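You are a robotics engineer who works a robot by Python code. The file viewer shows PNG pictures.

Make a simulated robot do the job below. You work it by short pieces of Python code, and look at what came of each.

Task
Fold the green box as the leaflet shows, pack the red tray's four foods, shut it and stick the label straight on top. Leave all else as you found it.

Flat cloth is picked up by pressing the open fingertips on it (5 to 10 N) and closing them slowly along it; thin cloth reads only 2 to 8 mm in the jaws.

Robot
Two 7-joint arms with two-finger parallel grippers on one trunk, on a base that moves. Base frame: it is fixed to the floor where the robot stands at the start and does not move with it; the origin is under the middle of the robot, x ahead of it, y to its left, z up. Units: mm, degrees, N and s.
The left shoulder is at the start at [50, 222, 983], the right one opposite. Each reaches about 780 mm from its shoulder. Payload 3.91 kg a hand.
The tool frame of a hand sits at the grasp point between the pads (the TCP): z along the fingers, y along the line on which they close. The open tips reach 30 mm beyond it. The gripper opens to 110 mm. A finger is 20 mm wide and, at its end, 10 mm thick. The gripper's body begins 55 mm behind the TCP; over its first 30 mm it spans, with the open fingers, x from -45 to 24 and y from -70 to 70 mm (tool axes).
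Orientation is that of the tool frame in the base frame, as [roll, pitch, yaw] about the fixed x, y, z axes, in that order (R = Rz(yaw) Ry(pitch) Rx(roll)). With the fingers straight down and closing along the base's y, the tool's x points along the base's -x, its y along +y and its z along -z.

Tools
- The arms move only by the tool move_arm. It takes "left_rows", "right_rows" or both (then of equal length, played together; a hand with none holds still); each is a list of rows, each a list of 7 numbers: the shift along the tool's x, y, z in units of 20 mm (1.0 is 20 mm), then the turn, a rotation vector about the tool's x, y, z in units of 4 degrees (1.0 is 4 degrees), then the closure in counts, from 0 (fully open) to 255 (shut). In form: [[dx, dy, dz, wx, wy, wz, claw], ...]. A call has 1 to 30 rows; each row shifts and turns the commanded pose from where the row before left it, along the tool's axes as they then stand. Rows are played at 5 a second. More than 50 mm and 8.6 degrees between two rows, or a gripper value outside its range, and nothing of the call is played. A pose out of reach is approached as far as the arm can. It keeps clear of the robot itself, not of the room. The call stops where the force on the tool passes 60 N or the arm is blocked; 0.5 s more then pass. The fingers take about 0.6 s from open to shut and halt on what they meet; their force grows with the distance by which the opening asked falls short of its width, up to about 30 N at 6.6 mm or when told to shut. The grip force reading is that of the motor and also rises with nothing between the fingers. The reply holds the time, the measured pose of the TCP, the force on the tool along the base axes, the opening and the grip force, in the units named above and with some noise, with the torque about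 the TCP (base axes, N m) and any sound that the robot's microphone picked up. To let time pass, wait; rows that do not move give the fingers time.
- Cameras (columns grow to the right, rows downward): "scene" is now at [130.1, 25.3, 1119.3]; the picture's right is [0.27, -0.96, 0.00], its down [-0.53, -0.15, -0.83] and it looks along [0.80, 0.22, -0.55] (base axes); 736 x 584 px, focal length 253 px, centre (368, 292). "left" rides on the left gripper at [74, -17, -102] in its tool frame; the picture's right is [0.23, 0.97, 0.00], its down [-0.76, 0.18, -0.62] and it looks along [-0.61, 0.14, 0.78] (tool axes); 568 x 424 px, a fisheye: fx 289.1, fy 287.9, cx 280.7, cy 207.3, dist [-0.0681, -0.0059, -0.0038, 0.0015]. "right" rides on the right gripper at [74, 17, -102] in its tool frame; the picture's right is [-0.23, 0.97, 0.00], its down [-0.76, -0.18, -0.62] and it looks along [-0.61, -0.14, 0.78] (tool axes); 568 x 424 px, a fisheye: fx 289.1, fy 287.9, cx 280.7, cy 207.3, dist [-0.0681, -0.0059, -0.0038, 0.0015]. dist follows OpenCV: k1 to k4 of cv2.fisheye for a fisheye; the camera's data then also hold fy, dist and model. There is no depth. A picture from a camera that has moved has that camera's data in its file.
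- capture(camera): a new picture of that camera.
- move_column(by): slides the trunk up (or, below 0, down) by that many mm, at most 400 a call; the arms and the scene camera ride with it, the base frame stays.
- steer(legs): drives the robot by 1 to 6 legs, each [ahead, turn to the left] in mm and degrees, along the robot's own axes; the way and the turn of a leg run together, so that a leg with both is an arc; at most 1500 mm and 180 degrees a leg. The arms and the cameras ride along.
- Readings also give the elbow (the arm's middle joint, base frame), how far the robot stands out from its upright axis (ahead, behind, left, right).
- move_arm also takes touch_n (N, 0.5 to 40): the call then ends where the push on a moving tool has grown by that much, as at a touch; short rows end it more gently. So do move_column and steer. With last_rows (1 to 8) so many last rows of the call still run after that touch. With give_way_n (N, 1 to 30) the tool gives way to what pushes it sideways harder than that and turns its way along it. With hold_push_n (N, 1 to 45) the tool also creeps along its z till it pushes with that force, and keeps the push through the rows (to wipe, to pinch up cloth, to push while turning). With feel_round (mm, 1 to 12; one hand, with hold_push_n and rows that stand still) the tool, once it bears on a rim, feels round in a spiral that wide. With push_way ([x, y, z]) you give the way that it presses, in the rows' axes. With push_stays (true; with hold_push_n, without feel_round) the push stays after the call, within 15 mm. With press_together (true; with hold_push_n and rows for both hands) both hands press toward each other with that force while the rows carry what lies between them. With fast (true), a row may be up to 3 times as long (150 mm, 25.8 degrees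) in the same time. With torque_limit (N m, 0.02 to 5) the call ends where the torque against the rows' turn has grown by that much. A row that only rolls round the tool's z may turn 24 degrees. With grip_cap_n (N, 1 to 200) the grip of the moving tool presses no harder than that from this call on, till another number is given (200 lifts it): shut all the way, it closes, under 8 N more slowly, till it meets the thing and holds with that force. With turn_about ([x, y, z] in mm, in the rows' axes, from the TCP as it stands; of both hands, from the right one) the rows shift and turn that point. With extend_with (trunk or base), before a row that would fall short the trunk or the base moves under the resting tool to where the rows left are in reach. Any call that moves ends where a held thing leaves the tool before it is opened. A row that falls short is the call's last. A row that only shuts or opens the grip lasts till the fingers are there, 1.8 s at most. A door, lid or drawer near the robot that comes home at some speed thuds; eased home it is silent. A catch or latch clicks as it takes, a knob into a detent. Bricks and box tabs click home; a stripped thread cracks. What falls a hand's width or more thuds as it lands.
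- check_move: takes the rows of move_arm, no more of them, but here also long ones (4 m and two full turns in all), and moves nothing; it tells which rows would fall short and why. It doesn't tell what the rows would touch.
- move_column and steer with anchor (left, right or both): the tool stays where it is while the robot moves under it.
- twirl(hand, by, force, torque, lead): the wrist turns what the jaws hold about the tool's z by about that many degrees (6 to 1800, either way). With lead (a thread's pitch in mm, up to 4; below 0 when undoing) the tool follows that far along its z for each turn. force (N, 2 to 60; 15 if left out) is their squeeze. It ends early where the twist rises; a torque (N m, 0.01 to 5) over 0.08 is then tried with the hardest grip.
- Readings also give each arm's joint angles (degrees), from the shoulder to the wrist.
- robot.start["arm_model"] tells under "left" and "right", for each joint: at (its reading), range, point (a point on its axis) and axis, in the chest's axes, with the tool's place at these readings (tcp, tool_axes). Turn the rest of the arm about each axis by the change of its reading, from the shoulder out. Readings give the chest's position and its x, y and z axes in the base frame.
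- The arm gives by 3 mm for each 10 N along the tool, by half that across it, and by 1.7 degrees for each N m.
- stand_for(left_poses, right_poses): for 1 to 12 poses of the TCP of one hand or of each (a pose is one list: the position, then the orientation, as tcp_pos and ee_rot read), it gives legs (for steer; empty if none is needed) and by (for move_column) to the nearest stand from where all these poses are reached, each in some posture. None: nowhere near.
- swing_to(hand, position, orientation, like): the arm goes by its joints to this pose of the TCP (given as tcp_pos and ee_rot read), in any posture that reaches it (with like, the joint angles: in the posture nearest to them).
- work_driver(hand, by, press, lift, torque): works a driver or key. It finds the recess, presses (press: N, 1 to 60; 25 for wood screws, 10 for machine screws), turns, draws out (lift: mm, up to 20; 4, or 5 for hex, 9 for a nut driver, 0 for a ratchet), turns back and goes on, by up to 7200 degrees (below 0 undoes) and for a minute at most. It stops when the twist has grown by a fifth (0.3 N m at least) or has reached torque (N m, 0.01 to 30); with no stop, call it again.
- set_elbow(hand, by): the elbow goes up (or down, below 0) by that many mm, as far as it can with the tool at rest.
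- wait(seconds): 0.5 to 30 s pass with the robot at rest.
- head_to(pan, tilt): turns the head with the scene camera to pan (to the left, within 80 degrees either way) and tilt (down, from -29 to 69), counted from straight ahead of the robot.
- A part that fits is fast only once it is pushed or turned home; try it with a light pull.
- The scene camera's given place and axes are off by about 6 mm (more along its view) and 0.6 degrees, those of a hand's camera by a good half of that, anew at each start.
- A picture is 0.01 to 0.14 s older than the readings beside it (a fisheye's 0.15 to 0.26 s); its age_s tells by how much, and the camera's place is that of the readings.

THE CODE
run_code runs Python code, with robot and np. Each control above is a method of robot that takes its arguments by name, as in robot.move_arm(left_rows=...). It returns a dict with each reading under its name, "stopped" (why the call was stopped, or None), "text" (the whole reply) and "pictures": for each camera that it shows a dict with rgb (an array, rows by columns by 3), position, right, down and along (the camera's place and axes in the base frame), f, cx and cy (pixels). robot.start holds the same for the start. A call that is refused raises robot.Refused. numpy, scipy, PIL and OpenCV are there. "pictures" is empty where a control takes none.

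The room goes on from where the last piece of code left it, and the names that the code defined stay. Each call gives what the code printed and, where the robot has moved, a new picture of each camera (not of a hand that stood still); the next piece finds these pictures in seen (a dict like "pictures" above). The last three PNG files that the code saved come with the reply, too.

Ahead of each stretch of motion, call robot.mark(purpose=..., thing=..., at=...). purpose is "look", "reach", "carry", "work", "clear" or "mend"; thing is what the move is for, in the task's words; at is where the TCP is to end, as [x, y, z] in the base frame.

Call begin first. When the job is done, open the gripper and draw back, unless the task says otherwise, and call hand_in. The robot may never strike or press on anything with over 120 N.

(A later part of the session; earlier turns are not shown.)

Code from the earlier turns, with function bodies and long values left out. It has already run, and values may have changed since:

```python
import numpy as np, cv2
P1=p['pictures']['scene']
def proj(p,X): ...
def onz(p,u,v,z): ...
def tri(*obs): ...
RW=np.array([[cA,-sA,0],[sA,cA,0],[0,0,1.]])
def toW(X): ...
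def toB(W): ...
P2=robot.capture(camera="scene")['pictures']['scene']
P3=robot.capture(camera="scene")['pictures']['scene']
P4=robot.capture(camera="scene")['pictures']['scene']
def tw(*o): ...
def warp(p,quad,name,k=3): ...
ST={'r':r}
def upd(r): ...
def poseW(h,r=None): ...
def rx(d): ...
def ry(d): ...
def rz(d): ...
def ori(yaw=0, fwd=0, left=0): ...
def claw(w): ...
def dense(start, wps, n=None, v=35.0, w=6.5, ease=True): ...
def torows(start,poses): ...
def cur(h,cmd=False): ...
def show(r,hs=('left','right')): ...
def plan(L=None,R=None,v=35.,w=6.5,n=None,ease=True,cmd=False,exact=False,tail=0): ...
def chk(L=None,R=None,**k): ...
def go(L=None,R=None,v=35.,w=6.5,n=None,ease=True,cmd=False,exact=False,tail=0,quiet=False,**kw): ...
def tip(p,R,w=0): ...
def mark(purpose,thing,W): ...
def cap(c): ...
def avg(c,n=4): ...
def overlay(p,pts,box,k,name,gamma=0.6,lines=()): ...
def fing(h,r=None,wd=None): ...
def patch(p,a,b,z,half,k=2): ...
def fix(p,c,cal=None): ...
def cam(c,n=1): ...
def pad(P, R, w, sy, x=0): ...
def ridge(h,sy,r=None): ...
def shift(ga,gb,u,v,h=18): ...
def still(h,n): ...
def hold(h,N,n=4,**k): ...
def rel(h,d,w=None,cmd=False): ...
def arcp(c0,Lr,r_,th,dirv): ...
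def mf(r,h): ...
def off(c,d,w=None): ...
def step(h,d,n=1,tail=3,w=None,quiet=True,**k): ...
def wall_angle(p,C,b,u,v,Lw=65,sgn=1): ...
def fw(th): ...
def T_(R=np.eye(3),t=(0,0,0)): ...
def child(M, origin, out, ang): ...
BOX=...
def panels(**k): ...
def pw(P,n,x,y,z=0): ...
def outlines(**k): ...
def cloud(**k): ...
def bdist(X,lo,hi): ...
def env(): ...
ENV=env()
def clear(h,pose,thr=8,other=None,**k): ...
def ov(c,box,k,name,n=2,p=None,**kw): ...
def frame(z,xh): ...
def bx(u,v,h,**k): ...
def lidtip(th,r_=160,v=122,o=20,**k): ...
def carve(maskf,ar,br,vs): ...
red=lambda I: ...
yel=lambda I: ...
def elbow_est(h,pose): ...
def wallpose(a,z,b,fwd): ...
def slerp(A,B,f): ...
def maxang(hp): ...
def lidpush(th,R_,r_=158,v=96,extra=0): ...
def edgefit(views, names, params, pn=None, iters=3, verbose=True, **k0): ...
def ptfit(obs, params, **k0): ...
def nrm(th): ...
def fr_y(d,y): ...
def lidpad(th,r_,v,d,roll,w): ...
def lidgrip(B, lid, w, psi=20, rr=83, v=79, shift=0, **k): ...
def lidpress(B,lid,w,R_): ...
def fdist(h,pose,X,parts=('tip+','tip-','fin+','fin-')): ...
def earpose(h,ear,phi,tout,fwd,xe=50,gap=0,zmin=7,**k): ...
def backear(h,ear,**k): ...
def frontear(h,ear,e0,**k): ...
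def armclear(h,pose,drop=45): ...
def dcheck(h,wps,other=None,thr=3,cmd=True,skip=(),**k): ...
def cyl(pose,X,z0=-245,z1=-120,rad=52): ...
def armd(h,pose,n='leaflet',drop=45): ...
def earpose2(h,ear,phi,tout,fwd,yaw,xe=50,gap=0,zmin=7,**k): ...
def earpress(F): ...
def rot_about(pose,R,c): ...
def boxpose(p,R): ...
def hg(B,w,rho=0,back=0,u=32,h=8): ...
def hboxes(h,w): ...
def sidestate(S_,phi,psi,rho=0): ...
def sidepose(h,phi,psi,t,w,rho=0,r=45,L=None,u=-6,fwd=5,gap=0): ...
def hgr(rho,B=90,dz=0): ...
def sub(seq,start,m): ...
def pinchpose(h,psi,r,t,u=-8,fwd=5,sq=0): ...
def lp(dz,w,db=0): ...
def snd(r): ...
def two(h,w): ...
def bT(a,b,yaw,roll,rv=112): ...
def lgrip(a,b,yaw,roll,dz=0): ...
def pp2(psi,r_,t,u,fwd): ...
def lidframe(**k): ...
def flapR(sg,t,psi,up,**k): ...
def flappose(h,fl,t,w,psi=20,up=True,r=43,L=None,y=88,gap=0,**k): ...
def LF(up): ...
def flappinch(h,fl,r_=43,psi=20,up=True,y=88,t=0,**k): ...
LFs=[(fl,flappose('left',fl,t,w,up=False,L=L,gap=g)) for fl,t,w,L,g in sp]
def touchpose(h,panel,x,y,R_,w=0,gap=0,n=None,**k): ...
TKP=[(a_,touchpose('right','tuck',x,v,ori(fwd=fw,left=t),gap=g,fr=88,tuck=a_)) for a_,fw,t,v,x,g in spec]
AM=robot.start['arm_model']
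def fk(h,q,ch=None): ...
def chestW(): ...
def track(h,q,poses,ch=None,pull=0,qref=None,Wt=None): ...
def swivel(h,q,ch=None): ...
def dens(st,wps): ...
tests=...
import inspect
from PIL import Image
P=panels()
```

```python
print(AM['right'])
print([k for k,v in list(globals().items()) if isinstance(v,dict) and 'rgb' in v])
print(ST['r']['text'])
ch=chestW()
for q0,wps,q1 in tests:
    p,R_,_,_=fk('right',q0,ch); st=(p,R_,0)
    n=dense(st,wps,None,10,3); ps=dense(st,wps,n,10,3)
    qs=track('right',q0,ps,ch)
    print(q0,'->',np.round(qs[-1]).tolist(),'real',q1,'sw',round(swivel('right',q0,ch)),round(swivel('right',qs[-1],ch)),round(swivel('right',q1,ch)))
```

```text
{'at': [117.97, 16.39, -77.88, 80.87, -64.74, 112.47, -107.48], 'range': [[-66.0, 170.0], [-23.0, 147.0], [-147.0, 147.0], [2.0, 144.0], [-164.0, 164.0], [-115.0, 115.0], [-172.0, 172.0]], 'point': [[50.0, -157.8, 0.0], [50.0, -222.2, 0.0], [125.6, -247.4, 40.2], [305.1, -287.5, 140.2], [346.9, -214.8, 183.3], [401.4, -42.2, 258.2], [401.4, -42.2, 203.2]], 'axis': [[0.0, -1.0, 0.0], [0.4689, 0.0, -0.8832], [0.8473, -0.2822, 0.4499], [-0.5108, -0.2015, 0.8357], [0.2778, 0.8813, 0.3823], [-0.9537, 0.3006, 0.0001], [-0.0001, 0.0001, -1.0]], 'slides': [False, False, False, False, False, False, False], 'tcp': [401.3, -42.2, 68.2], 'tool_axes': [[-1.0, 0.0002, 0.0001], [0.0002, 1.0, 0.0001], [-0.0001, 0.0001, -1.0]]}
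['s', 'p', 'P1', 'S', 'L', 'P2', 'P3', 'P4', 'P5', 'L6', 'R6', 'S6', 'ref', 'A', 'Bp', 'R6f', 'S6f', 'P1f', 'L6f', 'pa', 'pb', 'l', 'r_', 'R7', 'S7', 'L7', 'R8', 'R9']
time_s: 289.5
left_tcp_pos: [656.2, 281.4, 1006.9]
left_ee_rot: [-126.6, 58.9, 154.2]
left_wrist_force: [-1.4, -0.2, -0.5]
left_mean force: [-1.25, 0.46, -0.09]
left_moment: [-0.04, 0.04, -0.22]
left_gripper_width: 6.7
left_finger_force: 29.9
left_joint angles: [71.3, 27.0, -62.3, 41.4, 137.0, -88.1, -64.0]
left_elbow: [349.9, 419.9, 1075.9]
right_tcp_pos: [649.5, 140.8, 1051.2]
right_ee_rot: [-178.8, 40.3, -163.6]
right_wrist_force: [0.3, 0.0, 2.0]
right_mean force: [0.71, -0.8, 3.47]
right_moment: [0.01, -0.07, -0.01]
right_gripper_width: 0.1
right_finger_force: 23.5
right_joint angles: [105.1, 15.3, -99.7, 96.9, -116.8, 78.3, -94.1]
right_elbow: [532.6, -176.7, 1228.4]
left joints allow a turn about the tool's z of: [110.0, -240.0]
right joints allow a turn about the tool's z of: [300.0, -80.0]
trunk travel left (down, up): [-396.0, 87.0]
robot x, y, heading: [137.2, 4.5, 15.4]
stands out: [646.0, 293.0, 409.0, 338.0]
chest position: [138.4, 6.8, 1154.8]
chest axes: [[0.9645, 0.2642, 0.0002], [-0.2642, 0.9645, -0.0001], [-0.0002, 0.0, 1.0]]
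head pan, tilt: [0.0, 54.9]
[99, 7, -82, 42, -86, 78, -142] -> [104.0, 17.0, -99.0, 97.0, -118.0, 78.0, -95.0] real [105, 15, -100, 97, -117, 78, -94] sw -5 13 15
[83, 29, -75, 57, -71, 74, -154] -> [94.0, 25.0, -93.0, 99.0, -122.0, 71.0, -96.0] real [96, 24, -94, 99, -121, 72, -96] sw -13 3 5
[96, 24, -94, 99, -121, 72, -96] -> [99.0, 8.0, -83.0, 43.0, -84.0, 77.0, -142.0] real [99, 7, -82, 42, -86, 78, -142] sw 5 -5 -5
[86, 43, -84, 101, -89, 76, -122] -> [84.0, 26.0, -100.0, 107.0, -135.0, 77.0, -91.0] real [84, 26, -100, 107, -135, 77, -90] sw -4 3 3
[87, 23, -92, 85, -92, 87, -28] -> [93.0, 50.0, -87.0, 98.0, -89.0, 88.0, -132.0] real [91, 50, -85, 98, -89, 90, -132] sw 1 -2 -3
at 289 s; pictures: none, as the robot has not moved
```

```python
def segd(X,A,B,r0,r1):
    t=np.clip((X-A)@(B-A)/((B-A)@(B-A)),0,1); return (np.linalg.norm(X-(A+t[:,None]*(B-A)),axis=1)-(r0+(r1-r0)*t)).min()
def armpts(h,q,ch):
    p,R_,pts,ax=fk(h,q,ch); return p,R_,pts[1],pts[3],pts[5],ax
def armdist(h,q,ch,X,w=60):
    p,R_,S_,E,W_,ax=armpts(h,q,ch)
    d_arm=min(segd(X,S_,E,70,64),segd(X,E,W_,64,56),segd(X,W_-55*ax[5],W_+55*ax[5],45,45))
    Y=(X-p)@R_; d_h=min(bdist(Y,*b_).min() for n,b_ in hboxes(h,w).items() if n!='wrist'); d_h=min(d_h,cyl((p,R_),X))
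    return d_arm,d_h
def overhead(h,q,ch):
    p,R_,S_,E,W_,ax=armpts(h,q,ch); out=1e9
    for A,B,r_ in ((S_,E,70),(E,W_,64),(W_-55*ax[5],W_+55*ax[5],50)):
        for t in np.linspace(0,1,6):
            x=A*(1-t)+B*t; out=min(out,np.linalg.norm([max(520-x[0],0),max(-810-x[1],0),max(1466-x[2],0)])-r_)
    return out
def sim(h,q,wps,ch,v=20,w=4,X=None,pr=True):
    p,R_,_,_=fk(h,q,ch); st=(p,R_,wps[0][2]); res=[]
    for wp in wps:
        n=max(dense(st,[wp],None,v,w,False),1); ps=dense(st,[wp],n,v,w,False); qs=track(h,q,ps,ch)
        D=np.array([armdist(h,x,ch,ENV['leaflet'],wp[2])+(overhead(h,x,ch),)+((min(armdist(h,x,ch,X,wp[2])),) if X is not None else ()) for x in qs])
        err=max(np.linalg.norm(fk(h,x,ch)[0]-P_[0]) for x,P_ in zip(qs,ps))
        q=qs[-1]; st=wp; res.append(q)
        if pr: print('tip',np.round(wp[0]+30*wp[1][:,2]),'q',np.round(q),'sw',round(swivel(h,q,ch)),'elb',np.round(armpts(h,q,ch)[3]),'min leaf arm/hand, over, X',np.round(D.min(0)),'err',round(err))
    return res
def CH(a,b,hd,z=1239): return np.array([a,b,z],float),rz(hd)
def swset(h,q,ch,sw):
    p,R_,_,_=fk(h,q,ch); q=np.array(q,float)
    for i in range(200):
        s=swivel(h,q,ch)
        if abs(s-sw)<0.5: break
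        _,_,pts,ax=fk(h,q,ch); J=np.vstack([np.cross(ax,(p-pts)/1000).T,ax.T]); nv=np.linalg.svd(J)[2][-1]
        if (swivel(h,q+nv,ch)-s)*(sw-s)<0: nv=-nv
        q=track(h,q+nv*min(2,abs(sw-s)),[(p,R_,0)],ch)[0]
    return q
ch0=chestW(); qR=ST['r']['right_joint angles']
print(ENV['leaflet'].min(0),ENV['leaflet'].max(0),len(ENV['leaflet']))
# ready pose relative to chest
def rel(ch,x,y,z,R_,w): return tip(ch[0]+ch[1]@np.array([x,y,z],float),ch[1]@R_,w)
wp=[TKP[i][1] for i in (6,5,4,3)]+[tip((700,-75,1115),ori(0,25),0),rel(ch0,400,-290,-60,ori(-40,20),60)]
qs=sim('right',qR,wp,ch0)
chF=CH(268,-620,97)
p,R_,_,_=fk('right',qs[-1],chF); print(p,R_[:,0],R_[:,2])
for yaw in (0,-90):
  print('yaw',yaw)
  wp=[tip((700,-420,1170),ori(yaw/2+20,15),80),tip((880,-560,1130),ori(yaw,0),80),tip((853,-578,960),ori(yaw),80),tip((853,-578,860),ori(yaw),80),tip((853,-578,980),ori(yaw),80),tip((850,-400,1100),ori(yaw),80),tip((690,-260,1120),ori(yaw),80),tip((608,-120,1000),ori(yaw),80),tip((608,-95,860),ori(yaw),80)]
  sim('right',qs[-1],wp,chF)
```

```text
[ 575. -780.  850.] [ 729. -345. 1105.] 1800
tip [ 680.  -45. 1040.] q [ 105.   18.  -95.   92. -106.   78. -102.] sw 11 elb [ 464. -326. 1228.] min leaf arm/hand, over, X [220. 235. 162.] err 0
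tip [ 685.  -48. 1059.] q [ 105.   18.  -92.   85.  -97.   80. -110.] sw 7 elb [ 463. -326. 1230.] min leaf arm/hand, over, X [219. 227. 139.] err 0
tip [ 695.  -51. 1073.] q [ 105.   17.  -89.   77.  -91.   81. -118.] sw 4 elb [ 465. -322. 1230.] min leaf arm/hand, over, X [213. 219. 125.] err 0
tip [ 711.  -54. 1082.] q [ 104.   16.  -87.   70.  -88.   81. -123.] sw 2 elb [ 466. -317. 1227.] min leaf arm/hand, over, X [206. 212. 115.] err 0
tip [ 700.  -75. 1115.] q [ 111.   16.  -91.   76.  -93.   87. -120.] sw 9 elb [ 456. -315. 1260.] min leaf arm/hand, over, X [215. 215.  81.] err 0
tip [ 534. -323. 1095.] q [116.  72. -87. 122. -84.  96. -89.] sw -7 elb [ 283. -530. 1204.] min leaf arm/hand, over, X [240. 139.  82.] err 0
[ 508.3 -197.8 1207.2] [-0.6 -0.8 -0.3] [-0.   0.3 -0.9]
yaw 0
tip [ 700. -420. 1170.] q [ 80. 125. -46. 138. -73. 115. -88.] sw -10 elb [ 751. -667. 1279.] min leaf arm/hand, over, X [64. 70. 13.] err 32
tip [ 880. -560. 1130.] q [  91.  145.  -69.   98.  -87.  111. -130.] sw -15 elb [ 694. -754. 1244.] min leaf arm/hand, over, X [79. 48. 22.] err 0
tip [ 853. -578.  960.] q [ 106.  147.  -97.  110. -104.   95. -131.] sw -12 elb [ 688. -749. 1170.] min leaf arm/hand, over, X [ 5.  6. 71.] err 72
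tip [ 853. -578.  860.] q [  91.  147. -121.  101.  -97.   60. -128.] sw 21 elb [ 687. -760. 1226.] min leaf arm/hand, over, X [  3.   6. 158.] err 67
tip [ 853. -578.  980.] q [  66.  147. -103.  109.  -76.   60. -132.] sw 33 elb [ 686. -740. 1334.] min leaf arm/hand, over, X [18.  6. 62.] err 27
tip [ 850. -400. 1100.] q [  48.  134.  -66.  101.  -64.   77. -113.] sw 27 elb [ 724. -653. 1376.] min leaf arm/hand, over, X [82.  7. 20.] err 18
tip [ 690. -260. 1120.] q [ 22. 117. -22. 111. -66.  84. -74.] sw 19 elb [ 753. -541. 1364.] min leaf arm/hand, over, X [159.  10.  15.] err 0
tip [ 608. -120. 1000.] q [-48. 128.  23.  90. -63.  61. -67.] sw 39 elb [ 693. -363. 1350.] min leaf arm/hand, over, X [146.  58.  40.] err 0
tip [608. -95. 860.] q [-66. 140.  18.  75. -48.  41. -77.] sw 57 elb [ 640. -302. 1316.] min leaf arm/hand, over, X [127. 167.  53.] err 62
yaw -90
tip [ 700. -420. 1170.] q [ 80. 125. -46. 138. -73. 115. -43.] sw -10 elb [ 751. -667. 1280.] min leaf arm/hand, over, X [66. 70. 14.] err 30
tip [ 880. -560. 1130.] q [ 88. 146. -69.  98. -85. 109. -40.] sw -12 elb [ 690. -757. 1256.] min leaf arm/hand, over, X [92. 41. 21.] err 0
tip [ 853. -578.  960.] q [ 103.  147.  -97.  110. -102.   92.  -40.] sw -9 elb [ 688. -752. 1182.] min leaf arm/hand, over, X [13. 52. 71.] err 69
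tip [ 853. -578.  860.] q [  90.  147. -121.  101.  -96.   59.  -38.] sw 22 elb [ 687. -760. 1228.] min leaf arm/hand, over, X [  4.  52. 158.] err 61
tip [ 853. -578.  980.] q [  65.  147. -103.  109.  -76.   60.  -42.] sw 33 elb [ 686. -739. 1334.] min leaf arm/hand, over, X [18. 51. 62.] err 27
tip [ 850. -400. 1100.] q [ 48. 134. -66. 101. -63.  77. -23.] sw 27 elb [ 723. -653. 1376.] min leaf arm/hand, over, X [82. 52. 20.] err 18
tip [ 690. -260. 1120.] q [ 22. 117. -22. 111. -66.  83.  16.] sw 20 elb [ 752. -541. 1366.] min leaf arm/hand, over, X [160.   4.  14.] err 0
tip [ 608. -120. 1000.] q [-48. 128.  23.  90. -62.  61.  23.] sw 39 elb [ 693. -363. 1351.] min leaf arm/hand, over, X [147.  88.  38.] err 0
tip [608. -95. 860.] q [-66. 140.  18.  75. -48.  41.  13.] sw 57 elb [ 640. -302. 1316.] min leaf arm/hand, over, X [127. 185.  53.] err 62
at 289 s; pictures: none, as the robot has not moved
```

```python
foods=[(853,-578),(985,-590),(950,-670),(850,-680)]
def solve(h,pose,ch,sw,q0=(110,40,-90,90,-90,70,-100)):
    q=np.array(q0,float); p,R_,_,_=fk(h,q,ch); st=(p,R_,pose[2])
    n=max(dense(st,[pose],None,20,4,False),1); q=track(h,q,dense(st,[pose],n,20,4,False),ch)[-1]
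    q=swset(h,q,ch,sw); return q,np.linalg.norm(fk(h,q,ch)[0]-pose[0])
for a_,b_,hd in [(285,-575,75),(290,-560,65),(285,-545,55),(285,-620,70)]:
    ch=CH(a_,b_,hd); print('stand',a_,b_,hd,'shoulder',np.round(ch[0]+ch[1]@[50,-222,0]))
    for sw in (25,45):
        for f in foods+[(608,-95),(608,-40)]:
            pose=tip((*f,862),ori(-90,0,15 if f[0]<700 else 0),70); q,e=solve('right',pose,ch,sw)
            print('  sw',sw,f,np.round(q),'sw',round(swivel('right',q,ch)),'elb',np.round(armpts('right',q,ch)[3]),'leaf',np.round(armdist('right',q,ch,ENV['leaflet'])),'over',round(overhead('right',q,ch)),'e',round(e))
```

```text
stand 285 -575 75 shoulder [ 512. -584. 1239.]
  sw 25 (853, -578) [  84.  121. -119.  108.  -99.   57.  -25.] sw 25 elb [ 733. -785. 1243.] leaf [26. 72.] over 153 e 0
  sw 25 (985, -590) [  95.  107. -126.   72.  -81.   61.  -52.] sw 25 elb [ 773. -729. 1220.] leaf [ 53. 204.] over 157 e 0
  sw 25 (950, -670) [  90.  121. -122.   81.  -85.   59.  -57.] sw 25 elb [ 730. -788. 1227.] leaf [ 41. 169.] over 157 e 0
  sw 25 (850, -680) [  86.  137. -121.  106.  -97.   57.  -44.] sw 25 elb [ 669. -838. 1242.] leaf [ 4. 69.] over 154 e 0
  sw 25 (608, -95) [  89.   33. -121.   81.  -97.   46.   39.] sw 25 elb [ 722. -372. 1223.] leaf [ 30. 160.] over 157 e 0
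  sw 25 (608, -40) [  86.   23. -118.   62.  -86.   48.   26.] sw 25 elb [ 683. -342. 1208.] leaf [ 45. 209.] over 157 e 0
  sw 45 (853, -578) [  52.  115. -103.  108.  -88.   40.  -24.] sw 45 elb [ 759. -741. 1301.] leaf [32. 72.] over 95 e 0
  sw 45 (985, -590) [  54.  103. -102.   72.  -63.   49.  -57.] sw 45 elb [ 787. -698. 1262.] leaf [ 86. 204.] over 134 e 0
  sw 45 (950, -670) [  67.  115. -116.   81.  -67.   47.  -61.] sw 45 elb [ 753. -757. 1274.] leaf [ 77. 169.] over 122 e 0
  sw 45 (850, -680) [  66.  129. -119.  106.  -86.   40.  -43.] sw 45 elb [ 706. -803. 1300.] leaf [30. 69.] over 96 e 0
  sw 45 (608, -95) [ 100.   25. -141.   81.  -81.   33.   38.] sw 45 elb [ 692. -348. 1269.] leaf [ 73. 160.] over 127 e 0
  sw 45 (608, -40) [  94.   17. -139.   62.  -66.   38.   22.] sw 45 elb [ 660. -325. 1244.] leaf [ 85. 209.] over 152 e 0
stand 290 -560 65 shoulder [ 512. -609. 1239.]
  sw 25 (853, -578) [  80.  107. -115.  108.  -99.   57.  -22.] sw 25 elb [ 747. -793. 1242.] leaf [31. 72.] over 154 e 0
  sw 25 (985, -590) [ 108.   94. -139.   72.  -81.   60.  -50.] sw 25 elb [ 781. -738. 1222.] leaf [ 55. 204.] over 157 e 0
  sw 25 (950, -670) [  90.  109. -122.   82.  -85.   59.  -53.] sw 25 elb [ 739. -802. 1228.] leaf [ 45. 169.] over 157 e 0
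  sw 25 (850, -680) [  85.  123. -120.  107.  -98.   57.  -39.] sw 25 elb [ 684. -853. 1243.] leaf [ 8. 69.] over 154 e 0
  sw 25 (608, -95) [  88.   19. -120.   73.  -92.   47.   33.] sw 25 elb [ 706. -383. 1217.] leaf [ 30. 160.] over 157 e 0
  sw 25 (608, -40) [  84.    8. -119.   51.  -81.   49.   19.] sw 25 elb [ 660. -353. 1198.] leaf [ 48. 209.] over 157 e 0
  sw 45 (853, -578) [ 21. 106. -70. 108. -88.  40. -20.] sw 45 elb [ 770. -747. 1301.] leaf [31. 72.] over 95 e 0
  sw 45 (985, -590) [-21.  98. -26.  72. -63.  49. -54.] sw 45 elb [ 793. -708. 1262.] leaf [ 86. 204.] over 134 e 0
  sw 45 (950, -670) [ 47. 105. -95.  82. -68.  46. -57.] sw 45 elb [ 760. -771. 1275.] leaf [ 81. 169.] over 121 e 0
  sw 45 (850, -680) [  56.  117. -107.  107.  -87.   40.  -38.] sw 45 elb [ 718. -815. 1300.] leaf [33. 69.] over 96 e 0
  sw 45 (608, -95) [  97.   12. -139.   73.  -74.   35.   31.] sw 45 elb [ 679. -362. 1260.] leaf [ 69. 160.] over 136 e 0
  sw 45 (608, -40) [  91.    3. -137.   51.  -60.   41.   15.] sw 45 elb [ 641. -340. 1228.] leaf [ 80. 209.] over 157 e 0
stand 285 -545 55 shoulder [ 496. -631. 1239.]
  sw 25 (853, -578) [ 28.  93. -61. 104. -96.  57. -22.] sw 25 elb [ 746. -794. 1240.] leaf [30. 72.] over 156 e 0
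  sw 25 (985, -590) [  78.   78. -109.   65.  -78.   61.  -51.] sw 25 elb [ 775. -735. 1216.] leaf [ 50. 204.] over 158 e 0
  sw 25 (950, -670) [  96.   94. -128.   77.  -83.   59.  -53.] sw 25 elb [ 739. -804. 1227.] leaf [ 44. 169.] over 158 e 0
  sw 25 (850, -680) [  82.  108. -116.  104.  -97.   57.  -37.] sw 25 elb [ 688. -859. 1241.] leaf [ 9. 69.] over 156 e 0
  sw 25 (608, -95) [  86.    6. -120.   63.  -86.   47.   25.] sw 25 elb [ 678. -397. 1210.] leaf [ 37. 160.] over 158 e 0
  sw 25 (608, -40) [  81.   -7. -120.   35.  -73.   52.    7.] sw 25 elb [ 616. -364. 1183.] leaf [ 68. 209.] over 158 e 0
  sw 45 (853, -578) [-31. 107. -15. 104. -84.  41. -22.] sw 45 elb [ 764. -747. 1298.] leaf [32. 72.] over 98 e 0
  sw 45 (985, -590) [ 104.   73. -147.   65.  -64.   54.  -54.] sw 41 elb [ 782. -714. 1246.] leaf [ 74. 204.] over 150 e 0
  sw 45 (950, -670) [-24. 100. -23.  77. -65.  48. -57.] sw 45 elb [ 756. -773. 1270.] leaf [ 76. 169.] over 126 e 0
  sw 45 (850, -680) [ 28. 106. -76. 104. -85.  41. -37.] sw 45 elb [ 719. -820. 1298.] leaf [33. 69.] over 98 e 0
  sw 45 (608, -95) [  94.   -0. -137.   63.  -66.   37.   21.] sw 45 elb [ 655. -379. 1246.] leaf [ 69. 160.] over 150 e 0
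  sw 45 (608, -40) [  86.  -11. -138.   35.  -52.   46.    3.] sw 45 elb [ 604. -356. 1202.] leaf [ 87. 209.] over 158 e 0
stand 285 -620 70 shoulder [ 511. -649. 1239.]
  sw 25 (853, -578) [  79.  104. -113.  106.  -98.   57.  -16.] sw 25 elb [ 767. -802. 1242.] leaf [30. 72.] over 154 e 0
  sw 25 (985, -590) [ 114.   94. -145.   70.  -80.   61.  -46.] sw 25 elb [ 790. -752. 1221.] leaf [ 54. 204.] over 157 e 0
  sw 25 (950, -670) [  90.  109. -121.   82.  -86.   59.  -48.] sw 25 elb [ 753. -823. 1228.] leaf [ 52. 169.] over 157 e 0
  sw 25 (850, -680) [  84.  122. -120.  108.  -99.   57.  -32.] sw 25 elb [ 708. -873. 1243.] leaf [16. 69.] over 154 e 0
  sw 25 (608, -95) [  85.   17. -118.   58.  -84.   48.   23.] sw 25 elb [ 674. -402. 1204.] leaf [ 36. 160.] over 157 e 0
  sw 25 (608, -40) [  78.   -1. -117.   19.  -68.   55.   -1.] sw 25 elb [ 587. -370. 1167.] leaf [ 81. 209.] over 157 e 0
  sw 45 (853, -578) [ 14. 105. -63. 106. -86.  41. -16.] sw 45 elb [ 783. -754. 1300.] leaf [30. 72.] over 96 e 0
  sw 45 (985, -590) [-25.  98. -22.  70. -62.  50. -50.] sw 45 elb [ 800. -722. 1260.] leaf [ 84. 204.] over 136 e 0
  sw 45 (950, -670) [ 47. 105. -95.  82. -68.  46. -51.] sw 45 elb [ 772. -788. 1276.] leaf [ 86. 169.] over 120 e 0
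  sw 45 (850, -680) [  54.  116. -105.  108.  -88.   40.  -30.] sw 45 elb [ 739. -831. 1301.] leaf [32. 69.] over 96 e 0
  sw 45 (608, -95) [  93.   11. -138.   58.  -63.   39.   19.] sw 45 elb [ 652. -386. 1238.] leaf [ 65. 160.] over 157 e 0
  sw 45 (608, -40) [  80.   -3. -137.   19.  -47.   52.   -3.] sw 45 elb [ 582. -366. 1175.] leaf [ 89. 209.] over 157 e 0
at 289 s; pictures: none, as the robot has not moved
```

```python
BK=dict(a=608,b=-95,tuck=68,fl=90,lid=-15)
LIDX=np.vstack([cloud(**BK)[n] for n in ('lid','tuck','fl','fr')])
def trip(f,lean=15,yaw=-90):
    Rf=ori(yaw,-lean); up=-Rf[:,2]
    return [tip(np.array([*f,862])+up*150,Rf,70),tip((*f,862),Rf,70),tip(np.array([*f,862])+up*140,Rf,50),tip((830,-420,1080),ori(yaw,0),50),tip((705,-270,1100),ori(yaw,0,5),50),tip((600,-140,1040),ori(yaw,0,10),50),tip((605,-70,865),ori(yaw,0,10),50),tip((600,-130,1040),ori(yaw,0,10),50),tip((705,-270,1100),ori(yaw,0,5),50),tip((830,-420,1080),ori(yaw,0),50)]
for a_,b_,hd in [(285,-560,75),(290,-540,70)]:
    ch=CH(a_,b_,hd); print('stand',a_,b_,hd,'shoulder',np.round(ch[0]+ch[1]@[50,-222,0]))
    q,e=solve('right',tip((705,-270,1100),ori(-90,0,5),60),ch,-5); print(q,e)
    wp=[tip((830,-420,1080),ori(-90,0),50)]+trip(foods[0])+trip(foods[3])
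    sim('right',q,wp,ch,X=LIDX)
```

```text
stand 285 -560 75 shoulder [ 512. -569. 1239.]
[104.2  75.1 -90.2 114.9 -83.   96.2  25.3] 1.6077746776921858e-13
tip [ 830. -420. 1080.] q [105. 104. -90. 113. -88. 105.  -6.] sw -11 elb [ 783. -695. 1226.] min leaf arm/hand, over, X [58.  2. 85. 86.] err 0
tip [ 892. -578. 1007.] q [102. 122. -98.  92. -85. 103. -43.] sw -6 elb [ 732. -769. 1207.] min leaf arm/hand, over, X [ 38.  57. 109. 222.] err 0
tip [ 853. -578.  862.] q [ 107.  123. -127.   94.  -90.   78.  -43.] sw 9 elb [ 725. -771. 1183.] min leaf arm/hand, over, X [  3. 115. 157. 316.] err 0
tip [ 889. -578.  997.] q [102. 122. -99.  92. -85. 101. -43.] sw -5 elb [ 731. -770. 1207.] min leaf arm/hand, over, X [  9. 115. 157. 316.] err 0
tip [ 830. -420. 1080.] q [104. 104. -89. 113. -87. 105.  -6.] sw -11 elb [ 783. -695. 1226.] min leaf arm/hand, over, X [ 39.  60. 102. 213.] err 0
tip [ 705. -270. 1100.] q [104.  75. -90. 115. -83.  96.  25.] sw -5 elb [ 810. -552. 1262.] min leaf arm/hand, over, X [61.  2. 83. 74.] err 0
tip [ 600. -140. 1040.] q [ 96.  47. -94. 102. -93.  82.  40.] sw 3 elb [ 767. -414. 1259.] min leaf arm/hand, over, X [85. 78. 90. -1.] err 0
tip [605. -70. 865.] q [  77.   32. -100.   73. -101.   62.   30.] sw 7 elb [ 714. -358. 1177.] min leaf arm/hand, over, X [  6. 160. 144. -22.] err 0
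tip [ 600. -130. 1040.] q [ 95.  46. -94.  99. -92.  81.  39.] sw 3 elb [ 762. -407. 1259.] min leaf arm/hand, over, X [ 12. 166. 137. -13.] err 0
tip [ 705. -270. 1100.] q [104.  75. -90. 115. -83.  96.  25.] sw -5 elb [ 809. -552. 1263.] min leaf arm/hand, over, X [85. 64. 83. -1.] err 0
tip [ 830. -420. 1080.] q [105. 104. -90. 113. -88. 105.  -6.] sw -11 elb [ 783. -695. 1226.] min leaf arm/hand, over, X [58.  2. 85. 86.] err 0
tip [ 889. -680. 1007.] q [101. 133. -94.  88. -90. 107. -58.] sw -9 elb [ 687. -808. 1200.] min leaf arm/hand, over, X [ 33.  55. 107. 223.] err 0
tip [ 850. -680.  862.] q [ 111.  139. -120.   90.  -98.   88.  -59.] sw 0 elb [ 663. -812. 1153.] min leaf arm/hand, over, X [-36. 112. 157. 375.] err 0
tip [ 886. -680.  997.] q [102. 134. -96.  89. -90. 106. -58.] sw -8 elb [ 685. -809. 1198.] min leaf arm/hand, over, X [-26. 112. 157. 375.] err 0
tip [ 830. -420. 1080.] q [105. 104. -90. 113. -88. 105.  -6.] sw -11 elb [ 783. -695. 1225.] min leaf arm/hand, over, X [ 32.  60. 102. 213.] err 0
tip [ 705. -270. 1100.] q [105.  75. -91. 115. -83.  96.  25.] sw -4 elb [ 809. -553. 1263.] min leaf arm/hand, over, X [60.  2. 83. 74.] err 0
tip [ 600. -140. 1040.] q [ 96.  47. -95. 102. -92.  81.  40.] sw 3 elb [ 767. -414. 1261.] min leaf arm/hand, over, X [87. 78. 90. -1.] err 0
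tip [605. -70. 865.] q [  78.   32. -101.   73. -101.   62.   30.] sw 8 elb [ 714. -357. 1179.] min leaf arm/hand, over, X [  7. 160. 142. -22.] err 0
tip [ 600. -130. 1040.] q [ 96.  46. -95.  99. -92.  81.  39.] sw 3 elb [ 762. -407. 1261.] min leaf arm/hand, over, X [ 14. 166. 135. -13.] err 0
tip [ 705. -270. 1100.] q [105.  75. -91. 115. -83.  96.  25.] sw -4 elb [ 809. -553. 1264.] min leaf arm/hand, over, X [86. 64. 83. -1.] err 0
tip [ 830. -420. 1080.] q [106. 104. -91. 113. -88. 105.  -6.] sw -12 elb [ 783. -695. 1224.] min leaf arm/hand, over, X [57.  2. 85. 86.] err 0
stand 290 -540 70 shoulder [ 516. -569. 1239.]
[100.6  70.  -86.3 115.3 -83.   96.2  26. ] 4.2537719614005497e-13
tip [ 830. -420. 1080.] q [100.  99. -87. 114. -86. 103.  -5.] sw -9 elb [ 785. -698. 1235.] min leaf arm/hand, over, X [66.  2. 85. 86.] err 0
tip [ 892. -578. 1007.] q [ 97. 117. -97.  93. -82. 100. -43.] sw -2 elb [ 734. -771. 1223.] min leaf arm/hand, over, X [ 54.  57. 109. 222.] err 0
tip [ 853. -578.  862.] q [  98.  115. -126.   94.  -84.   72.  -43.] sw 18 elb [ 738. -766. 1211.] min leaf arm/hand, over, X [ 27. 115. 157. 316.] err 0
tip [ 889. -578.  997.] q [ 97. 117. -98.  93. -82.  98. -43.] sw 0 elb [ 733. -773. 1223.] min leaf arm/hand, over, X [ 31. 115. 157. 316.] err 0
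tip [ 830. -420. 1080.] q [100.  99. -86. 114. -86. 103.  -5.] sw -9 elb [ 785. -698. 1235.] min leaf arm/hand, over, X [ 54.  60. 102. 213.] err 0
tip [ 705. -270. 1100.] q [100.  70. -86. 115. -83.  96.  26.] sw -5 elb [ 813. -551. 1262.] min leaf arm/hand, over, X [67.  2. 83. 74.] err 0
tip [ 600. -140. 1040.] q [ 93.  42. -90. 102. -94.  83.  40.] sw 1 elb [ 769. -412. 1250.] min leaf arm/hand, over, X [78. 78. 90. -1.] err 0
tip [605. -70. 865.] q [  75.   27.  -97.   73. -104.   64.   30.] sw 4 elb [ 717. -360. 1168.] min leaf arm/hand, over, X [ -3. 160. 153. -22.] err 0
tip [ 600. -130. 1040.] q [ 93.  40. -90.  99. -94.  83.  39.] sw 1 elb [ 765. -405. 1250.] min leaf arm/hand, over, X [  3. 166. 145. -13.] err 0
tip [ 705. -270. 1100.] q [100.  70. -86. 115. -83.  96.  26.] sw -5 elb [ 813. -551. 1262.] min leaf arm/hand, over, X [80. 64. 83. -1.] err 0
tip [ 830. -420. 1080.] q [100.  99. -87. 114. -86. 103.  -5.] sw -9 elb [ 785. -698. 1235.] min leaf arm/hand, over, X [66.  2. 85. 86.] err 0
tip [ 889. -680. 1007.] q [ 97. 129. -95.  89. -86. 104. -58.] sw -4 elb [ 689. -811. 1217.] min leaf arm/hand, over, X [ 50.  55. 107. 223.] err 0
tip [ 850. -680.  862.] q [ 106.  132. -123.   91.  -93.   82.  -58.] sw 8 elb [ 674. -815. 1179.] min leaf arm/hand, over, X [-17. 112. 157. 374.] err 0
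tip [ 886. -680.  997.] q [ 97. 129. -96.  90. -87. 102. -58.] sw -2 elb [ 687. -813. 1216.] min leaf arm/hand, over, X [ -8. 112. 157. 374.] err 0
tip [ 830. -420. 1080.] q [100.  99. -87. 114. -86. 103.  -5.] sw -9 elb [ 785. -698. 1235.] min leaf arm/hand, over, X [ 48.  60. 102. 213.] err 0
tip [ 705. -270. 1100.] q [100.  70. -86. 115. -83.  96.  26.] sw -5 elb [ 813. -551. 1262.] min leaf arm/hand, over, X [67.  2. 83. 74.] err 0
tip [ 600. -140. 1040.] q [ 93.  42. -90. 102. -94.  83.  40.] sw 1 elb [ 769. -412. 1251.] min leaf arm/hand, over, X [79. 78. 90. -1.] err 0
tip [605. -70. 865.] q [  76.   27.  -97.   73. -104.   64.   30.] sw 4 elb [ 717. -360. 1168.] min leaf arm/hand, over, X [ -3. 160. 153. -22.] err 0
tip [ 600. -130. 1040.] q [ 93.  40. -90.  99. -94.  83.  39.] sw 1 elb [ 765. -405. 1251.] min leaf arm/hand, over, X [  3. 166. 145. -13.] err 0
tip [ 705. -270. 1100.] q [101.  70. -86. 115. -83.  96.  26.] sw -5 elb [ 813. -551. 1262.] min leaf arm/hand, over, X [80. 64. 83. -1.] err 0
tip [ 830. -420. 1080.] q [100.  99. -87. 114. -86. 103.  -5.] sw -9 elb [ 785. -698. 1235.] min leaf arm/hand, over, X [66.  2. 85. 86.] err 0
at 289 s; pictures: none, as the robot has not moved
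```

```python
import time,itertools
LF=ENV['leaflet']; LF=LF[LF[:,2]>960]
def run(q,wps,ch,v=45,w=9):
    p,R_,_,_=fk('right',q,ch); st=(p,R_,50); out=[]
    for wp in wps:
        n=max(dense(st,[wp],None,v,w,False),1); ps=dense(st,[wp],n,v,w,False); qs=track('right',q,ps,ch); q=qs[-1]; st=wp; out.append((qs,max(np.linalg.norm(fk('right',x,ch)[0]-P_[0]) for x,P_ in zip(qs,ps))))
    return out
def armleaf(q,ch):
    p,R_,S_,E,W_,ax=armpts('right',q,ch); return min(segd(LF,S_,E,70,64),segd(LF,E,W_,64,56))
t0=time.time(); res=[]
for (a_,b_,hd),sw,bb in itertools.product([(285,-600,80),(300,-590,70),(310,-570,60),(290,-640,70),(300,-540,50),(330,-615,88)],(-5,5,15),(-95,)):
    ch=CH(a_,b_,hd); mid=tip((705,-270,1095),ori(45,0),50)
    q,e=solve('right',mid,ch,sw); row=[]
    for f,lean in ((foods[0],20),(foods[3],20),(foods[1],-5)):
        Rf=ori(0,-lean); o=run(q,[tip((830,-420,1080),ori(10,0),50),tip(np.array([*f,862])-Rf[:,2]*150,Rf,70),tip((*f,862),Rf,70)],ch)
        row.append((round(min(armleaf(x,ch) for s,_ in o for x in s)),round(max(e for _,e in o)),np.round(o[-1][0][-1][:3]).tolist()))
    for db,lean in ((-50,20),(50,0)):
        Rb=rz(90)@ori(0,-lean); o=run(q,[tip((600,bb+db-20,1040),Rb,50),tip((605,bb+db,865),Rb,50)],ch)
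        row.append((round(min(armleaf(x,ch) for s,_ in o for x in s)),round(max(e for _,e in o)),np.round(o[-1][0][-1][:4]).tolist()))
    print((a_,b_,hd),sw,np.round(q[:3]),row)
print(time.time()-t0)
```

```text
(285, -600, 80) -5 [102.  73. -89.] [(14, 0, [107.0, 122.0, -128.0]), (-28, 0, [110.0, 138.0, -120.0]), (14, 0, [111.0, 120.0, -126.0]), (32, 0, [76.0, 23.0, -99.0, 47.0]), (54, 0, [76.0, 16.0, -95.0, 33.0])]
(285, -600, 80) 5 [ 125.   71. -117.] [(-50, 2, [126.0, 131.0, -127.0]), (-55, 3, [119.0, 142.0, -117.0]), (-60, 0, [135.0, 130.0, -124.0]), (57, 0, [83.0, 21.0, -117.0, 47.0]), (74, 0, [80.0, 15.0, -112.0, 33.0])]
(285, -600, 80) 15 [ 142.   66. -139.] [(-50, 11, [126.0, 131.0, -127.0]), (-55, 11, [119.0, 142.0, -117.0]), (-61, 11, [136.0, 131.0, -124.0]), (76, 0, [87.0, 18.0, -129.0, 47.0]), (85, 0, [83.0, 13.0, -123.0, 33.0])]
(300, -590, 70) -5 [ 97.  57. -84.] [(65, 0, [85.0, 103.0, -120.0]), (26, 0, [96.0, 120.0, -125.0]), (61, 0, [89.0, 102.0, -121.0]), (46, 0, [74.0, 1.0, -96.0, 26.0]), (77, 16, [75.0, -11.0, -91.0, 2.0])]
(300, -590, 70) 5 [ 109.   57. -101.] [(37, 0, [108.0, 108.0, -135.0]), (-16, 0, [116.0, 128.0, -128.0]), (30, 0, [113.0, 107.0, -135.0]), (58, 0, [77.0, 1.0, -106.0, 26.0]), (87, 51, [74.0, -14.0, -100.0, 2.0])]
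(300, -590, 70) 15 [ 122.   54. -118.] [(-26, 0, [133.0, 119.0, -143.0]), (-30, 3, [122.0, 131.0, -127.0]), (-24, 0, [137.0, 117.0, -142.0]), (71, 0, [79.0, 0.0, -116.0, 26.0]), (97, 104, [72.0, -19.0, -109.0, 2.0])]
(310, -570, 60) -5 [ 95.  43. -83.] [(61, 0, [72.0, 91.0, -106.0]), (50, 0, [81.0, 105.0, -117.0]), (60, 0, [76.0, 90.0, -107.0]), (38, 31, [75.0, -2.0, -96.0, 39.0]), (7, 292, [81.0, 34.0, -103.0, 114.0])]
(310, -570, 60) 5 [105.  44. -96.] [(60, 0, [89.0, 91.0, -123.0]), (30, 0, [102.0, 109.0, -130.0]), (58, 0, [93.0, 90.0, -125.0]), (45, 32, [78.0, -3.0, -104.0, 39.0]), (38, 89, [78.0, -8.0, -102.0, 29.0])]
(310, -570, 60) 15 [ 114.   42. -109.] [(55, 0, [107.0, 91.0, -140.0]), (0, 0, [122.0, 116.0, -138.0]), (44, 0, [112.0, 89.0, -143.0]), (53, 34, [81.0, -4.0, -111.0, 39.0]), (-55, 338, [75.0, 18.0, -134.0, 79.0])]
(290, -640, 70) -5 [ 96.  48. -84.] [(64, 0, [76.0, 94.0, -112.0]), (48, 0, [89.0, 110.0, -123.0]), (62, 0, [80.0, 93.0, -113.0]), (29, 391, [75.0, 61.0, -88.0, 144.0]), (59, 407, [60.0, -23.0, -13.0, 2.0])]
(290, -640, 70) 5 [106.  48. -99.] [(58, 0, [95.0, 95.0, -128.0]), (23, 0, [109.0, 116.0, -131.0]), (52, 0, [100.0, 94.0, -131.0]), (19, 220, [95.0, 16.0, -147.0, 64.0]), (66, 463, [106.0, 63.0, -113.0, 144.0])]
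(290, -640, 70) 15 [ 115.   46. -113.] [(41, 0, [118.0, 98.0, -147.0]), (-7, 0, [128.0, 125.0, -134.0]), (29, 3, [119.0, 96.0, -147.0]), (77, 149, [93.0, 20.0, -110.0, 71.0]), (54, 413, [76.0, 3.0, -104.0, 20.0])]
(300, -540, 50) -5 [ 95.  34. -82.] [(40, 0, [67.0, 79.0, -95.0]), (39, 0, [70.0, 91.0, -104.0]), (42, 0, [70.0, 77.0, -97.0]), (61, 54, [74.0, -13.0, -98.0, 32.0]), (42, 273, [51.0, -23.0, -99.0, 2.0])]
(300, -540, 50) 5 [103.  34. -94.] [(49, 0, [80.0, 78.0, -112.0]), (38, 0, [86.0, 91.0, -120.0]), (53, 0, [83.0, 76.0, -113.0]), (65, 54, [77.0, -13.0, -104.0, 32.0]), (61, 431, [94.0, 37.0, -111.0, 141.0])]
(300, -540, 50) 15 [ 111.   33. -105.] [(58, 0, [92.0, 77.0, -126.0]), (36, 0, [102.0, 92.0, -136.0]), (64, 0, [94.0, 74.0, -128.0]), (69, 54, [79.0, -14.0, -110.0, 33.0]), (61, 99, [86.0, -5.0, -106.0, 51.0])]
(330, -615, 88) -5 [110.  80. -96.] [(-48, 0, [118.0, 145.0, -120.0]), (-4, 38, [100.0, 147.0, -119.0]), (-43, 0, [120.0, 142.0, -116.0]), (21, 0, [78.0, 31.0, -104.0, 58.0]), (33, 0, [78.0, 26.0, -101.0, 47.0])]
(330, -615, 88) 5 [ 144.   77. -135.] [(-59, 13, [120.0, 146.0, -119.0]), (-4, 38, [100.0, 147.0, -119.0]), (-61, 13, [125.0, 144.0, -115.0]), (68, 0, [89.0, 26.0, -129.0, 58.0]), (70, 0, [87.0, 23.0, -125.0, 47.0])]
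(330, -615, 88) 15 [ 154.   74. -147.] [(-59, 14, [120.0, 146.0, -119.0]), (-4, 38, [100.0, 147.0, -119.0]), (-61, 14, [125.0, 144.0, -115.0]), (77, 0, [91.0, 25.0, -134.0, 58.0]), (77, 0, [89.0, 22.0, -130.0, 47.0])]
11.476985692977905
at 289 s; pictures: none, as the robot has not moved
```

```python
for k in ['S','L','P1','P2','P3','P4','P5','L6','R6','S6','R7','S7','L7','R8','R9']:
    p=globals()[k]; print(k,np.round(toW(p['position'])),np.round(toW(p['along']),2).tolist(),p['rgb'].shape)
for k,p in robot.start['pictures'].items(): print('start',k,np.round(toW(p['position'])),np.round(toW(p['along']),2).tolist())
def floorview(ps,name,k=0.5):
    aa=np.arange(1100,-900,-1/k); bb=np.arange(700,-1600,-1/k); out=[]
    A,B=np.meshgrid(aa,bb,indexing='ij'); X=np.stack([A,B,0*A],-1)@RW.T
    for p in ps:
        uv=proj(p,X).astype(np.float32); z=(X-np.array(p['position']))@np.array(p['along']); uv[z<50]=-5
        im=cv2.remap(np.clip(np.asarray(p['rgb']),0,255).astype(np.uint8),uv[...,0],uv[...,1],cv2.INTER_LINEAR)
        for a_ in range(-800,1100,200):
            for b_ in range(-1400,700,200): cv2.circle(im,(int((700-b_)*k),int((1100-a_)*k)),2,(255,255,0),-1)
            cv2.putText(im,str(a_),(2,int((1100-a_)*k)),0,0.4,(255,255,0),1)
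        for b_ in range(-1400,700,200): cv2.putText(im,str(b_),(int((700-b_)*k)-10,12),0,0.4,(255,255,0),1)
        out.append(im)
    Image.fromarray(np.vstack([np.hstack(out[i:i+2]) for i in range(0,len(out),2)])).save(name)
floorview([cam('left'),cam('scene'),P1,P2,P3,P4],'floor.png',0.33)
```

```text
S [ 132.  -11. 1119.] [0.83, 0.0, -0.55] (584, 736, 3)
L [ 336.  163. 1106.] [0.62, -0.03, -0.78] (424, 568, 3)
P1 [ 112.  -74. 1134.] [0.69, -0.59, -0.42] (584, 736, 3)
P2 [ 112.  -74. 1383.] [0.69, -0.59, -0.42] (584, 736, 3)
P3 [ 136.  -11. 1418.] [1.0, -0.0, -0.09] (584, 736, 3)
P4 [  30. -103. 1366.] [-0.08, -0.81, -0.57] (584, 736, 3)
P5 [ 111.  -31. 1337.] [0.55, -0.16, -0.82] (584, 736, 3)
L6 [ 482.  100. 1142.] [0.61, 0.14, -0.78] (424, 568, 3)
R6 [ 460. -148. 1142.] [0.61, -0.15, -0.78] (424, 568, 3)
S6 [ 251.  -32. 1339.] [0.57, -0.0, -0.82] (584, 736, 3)
R7 [ 558.  -52. 1063.] [0.96, -0.1, -0.26] (424, 568, 3)
S7 [ 245.  -36. 1267.] [0.57, 0.01, -0.82] (584, 736, 3)
L7 [678. 213. 982.] [0.26, -0.94, 0.22] (424, 568, 3)
R8 [ 678.  -79. 1168.] [0.81, 0.06, -0.59] (424, 568, 3)
R9 [ 543.  -24. 1084.] [0.97, -0.14, -0.2] (424, 568, 3)
start scene [ 132.  -11. 1119.] [0.83, 0.0, -0.55]
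start right [ 307. -113. 1154.] [0.55, -0.3, -0.78]
start left [ 336.  163. 1106.] [0.62, -0.03, -0.78]
at 289 s; pictures: floor.png
```

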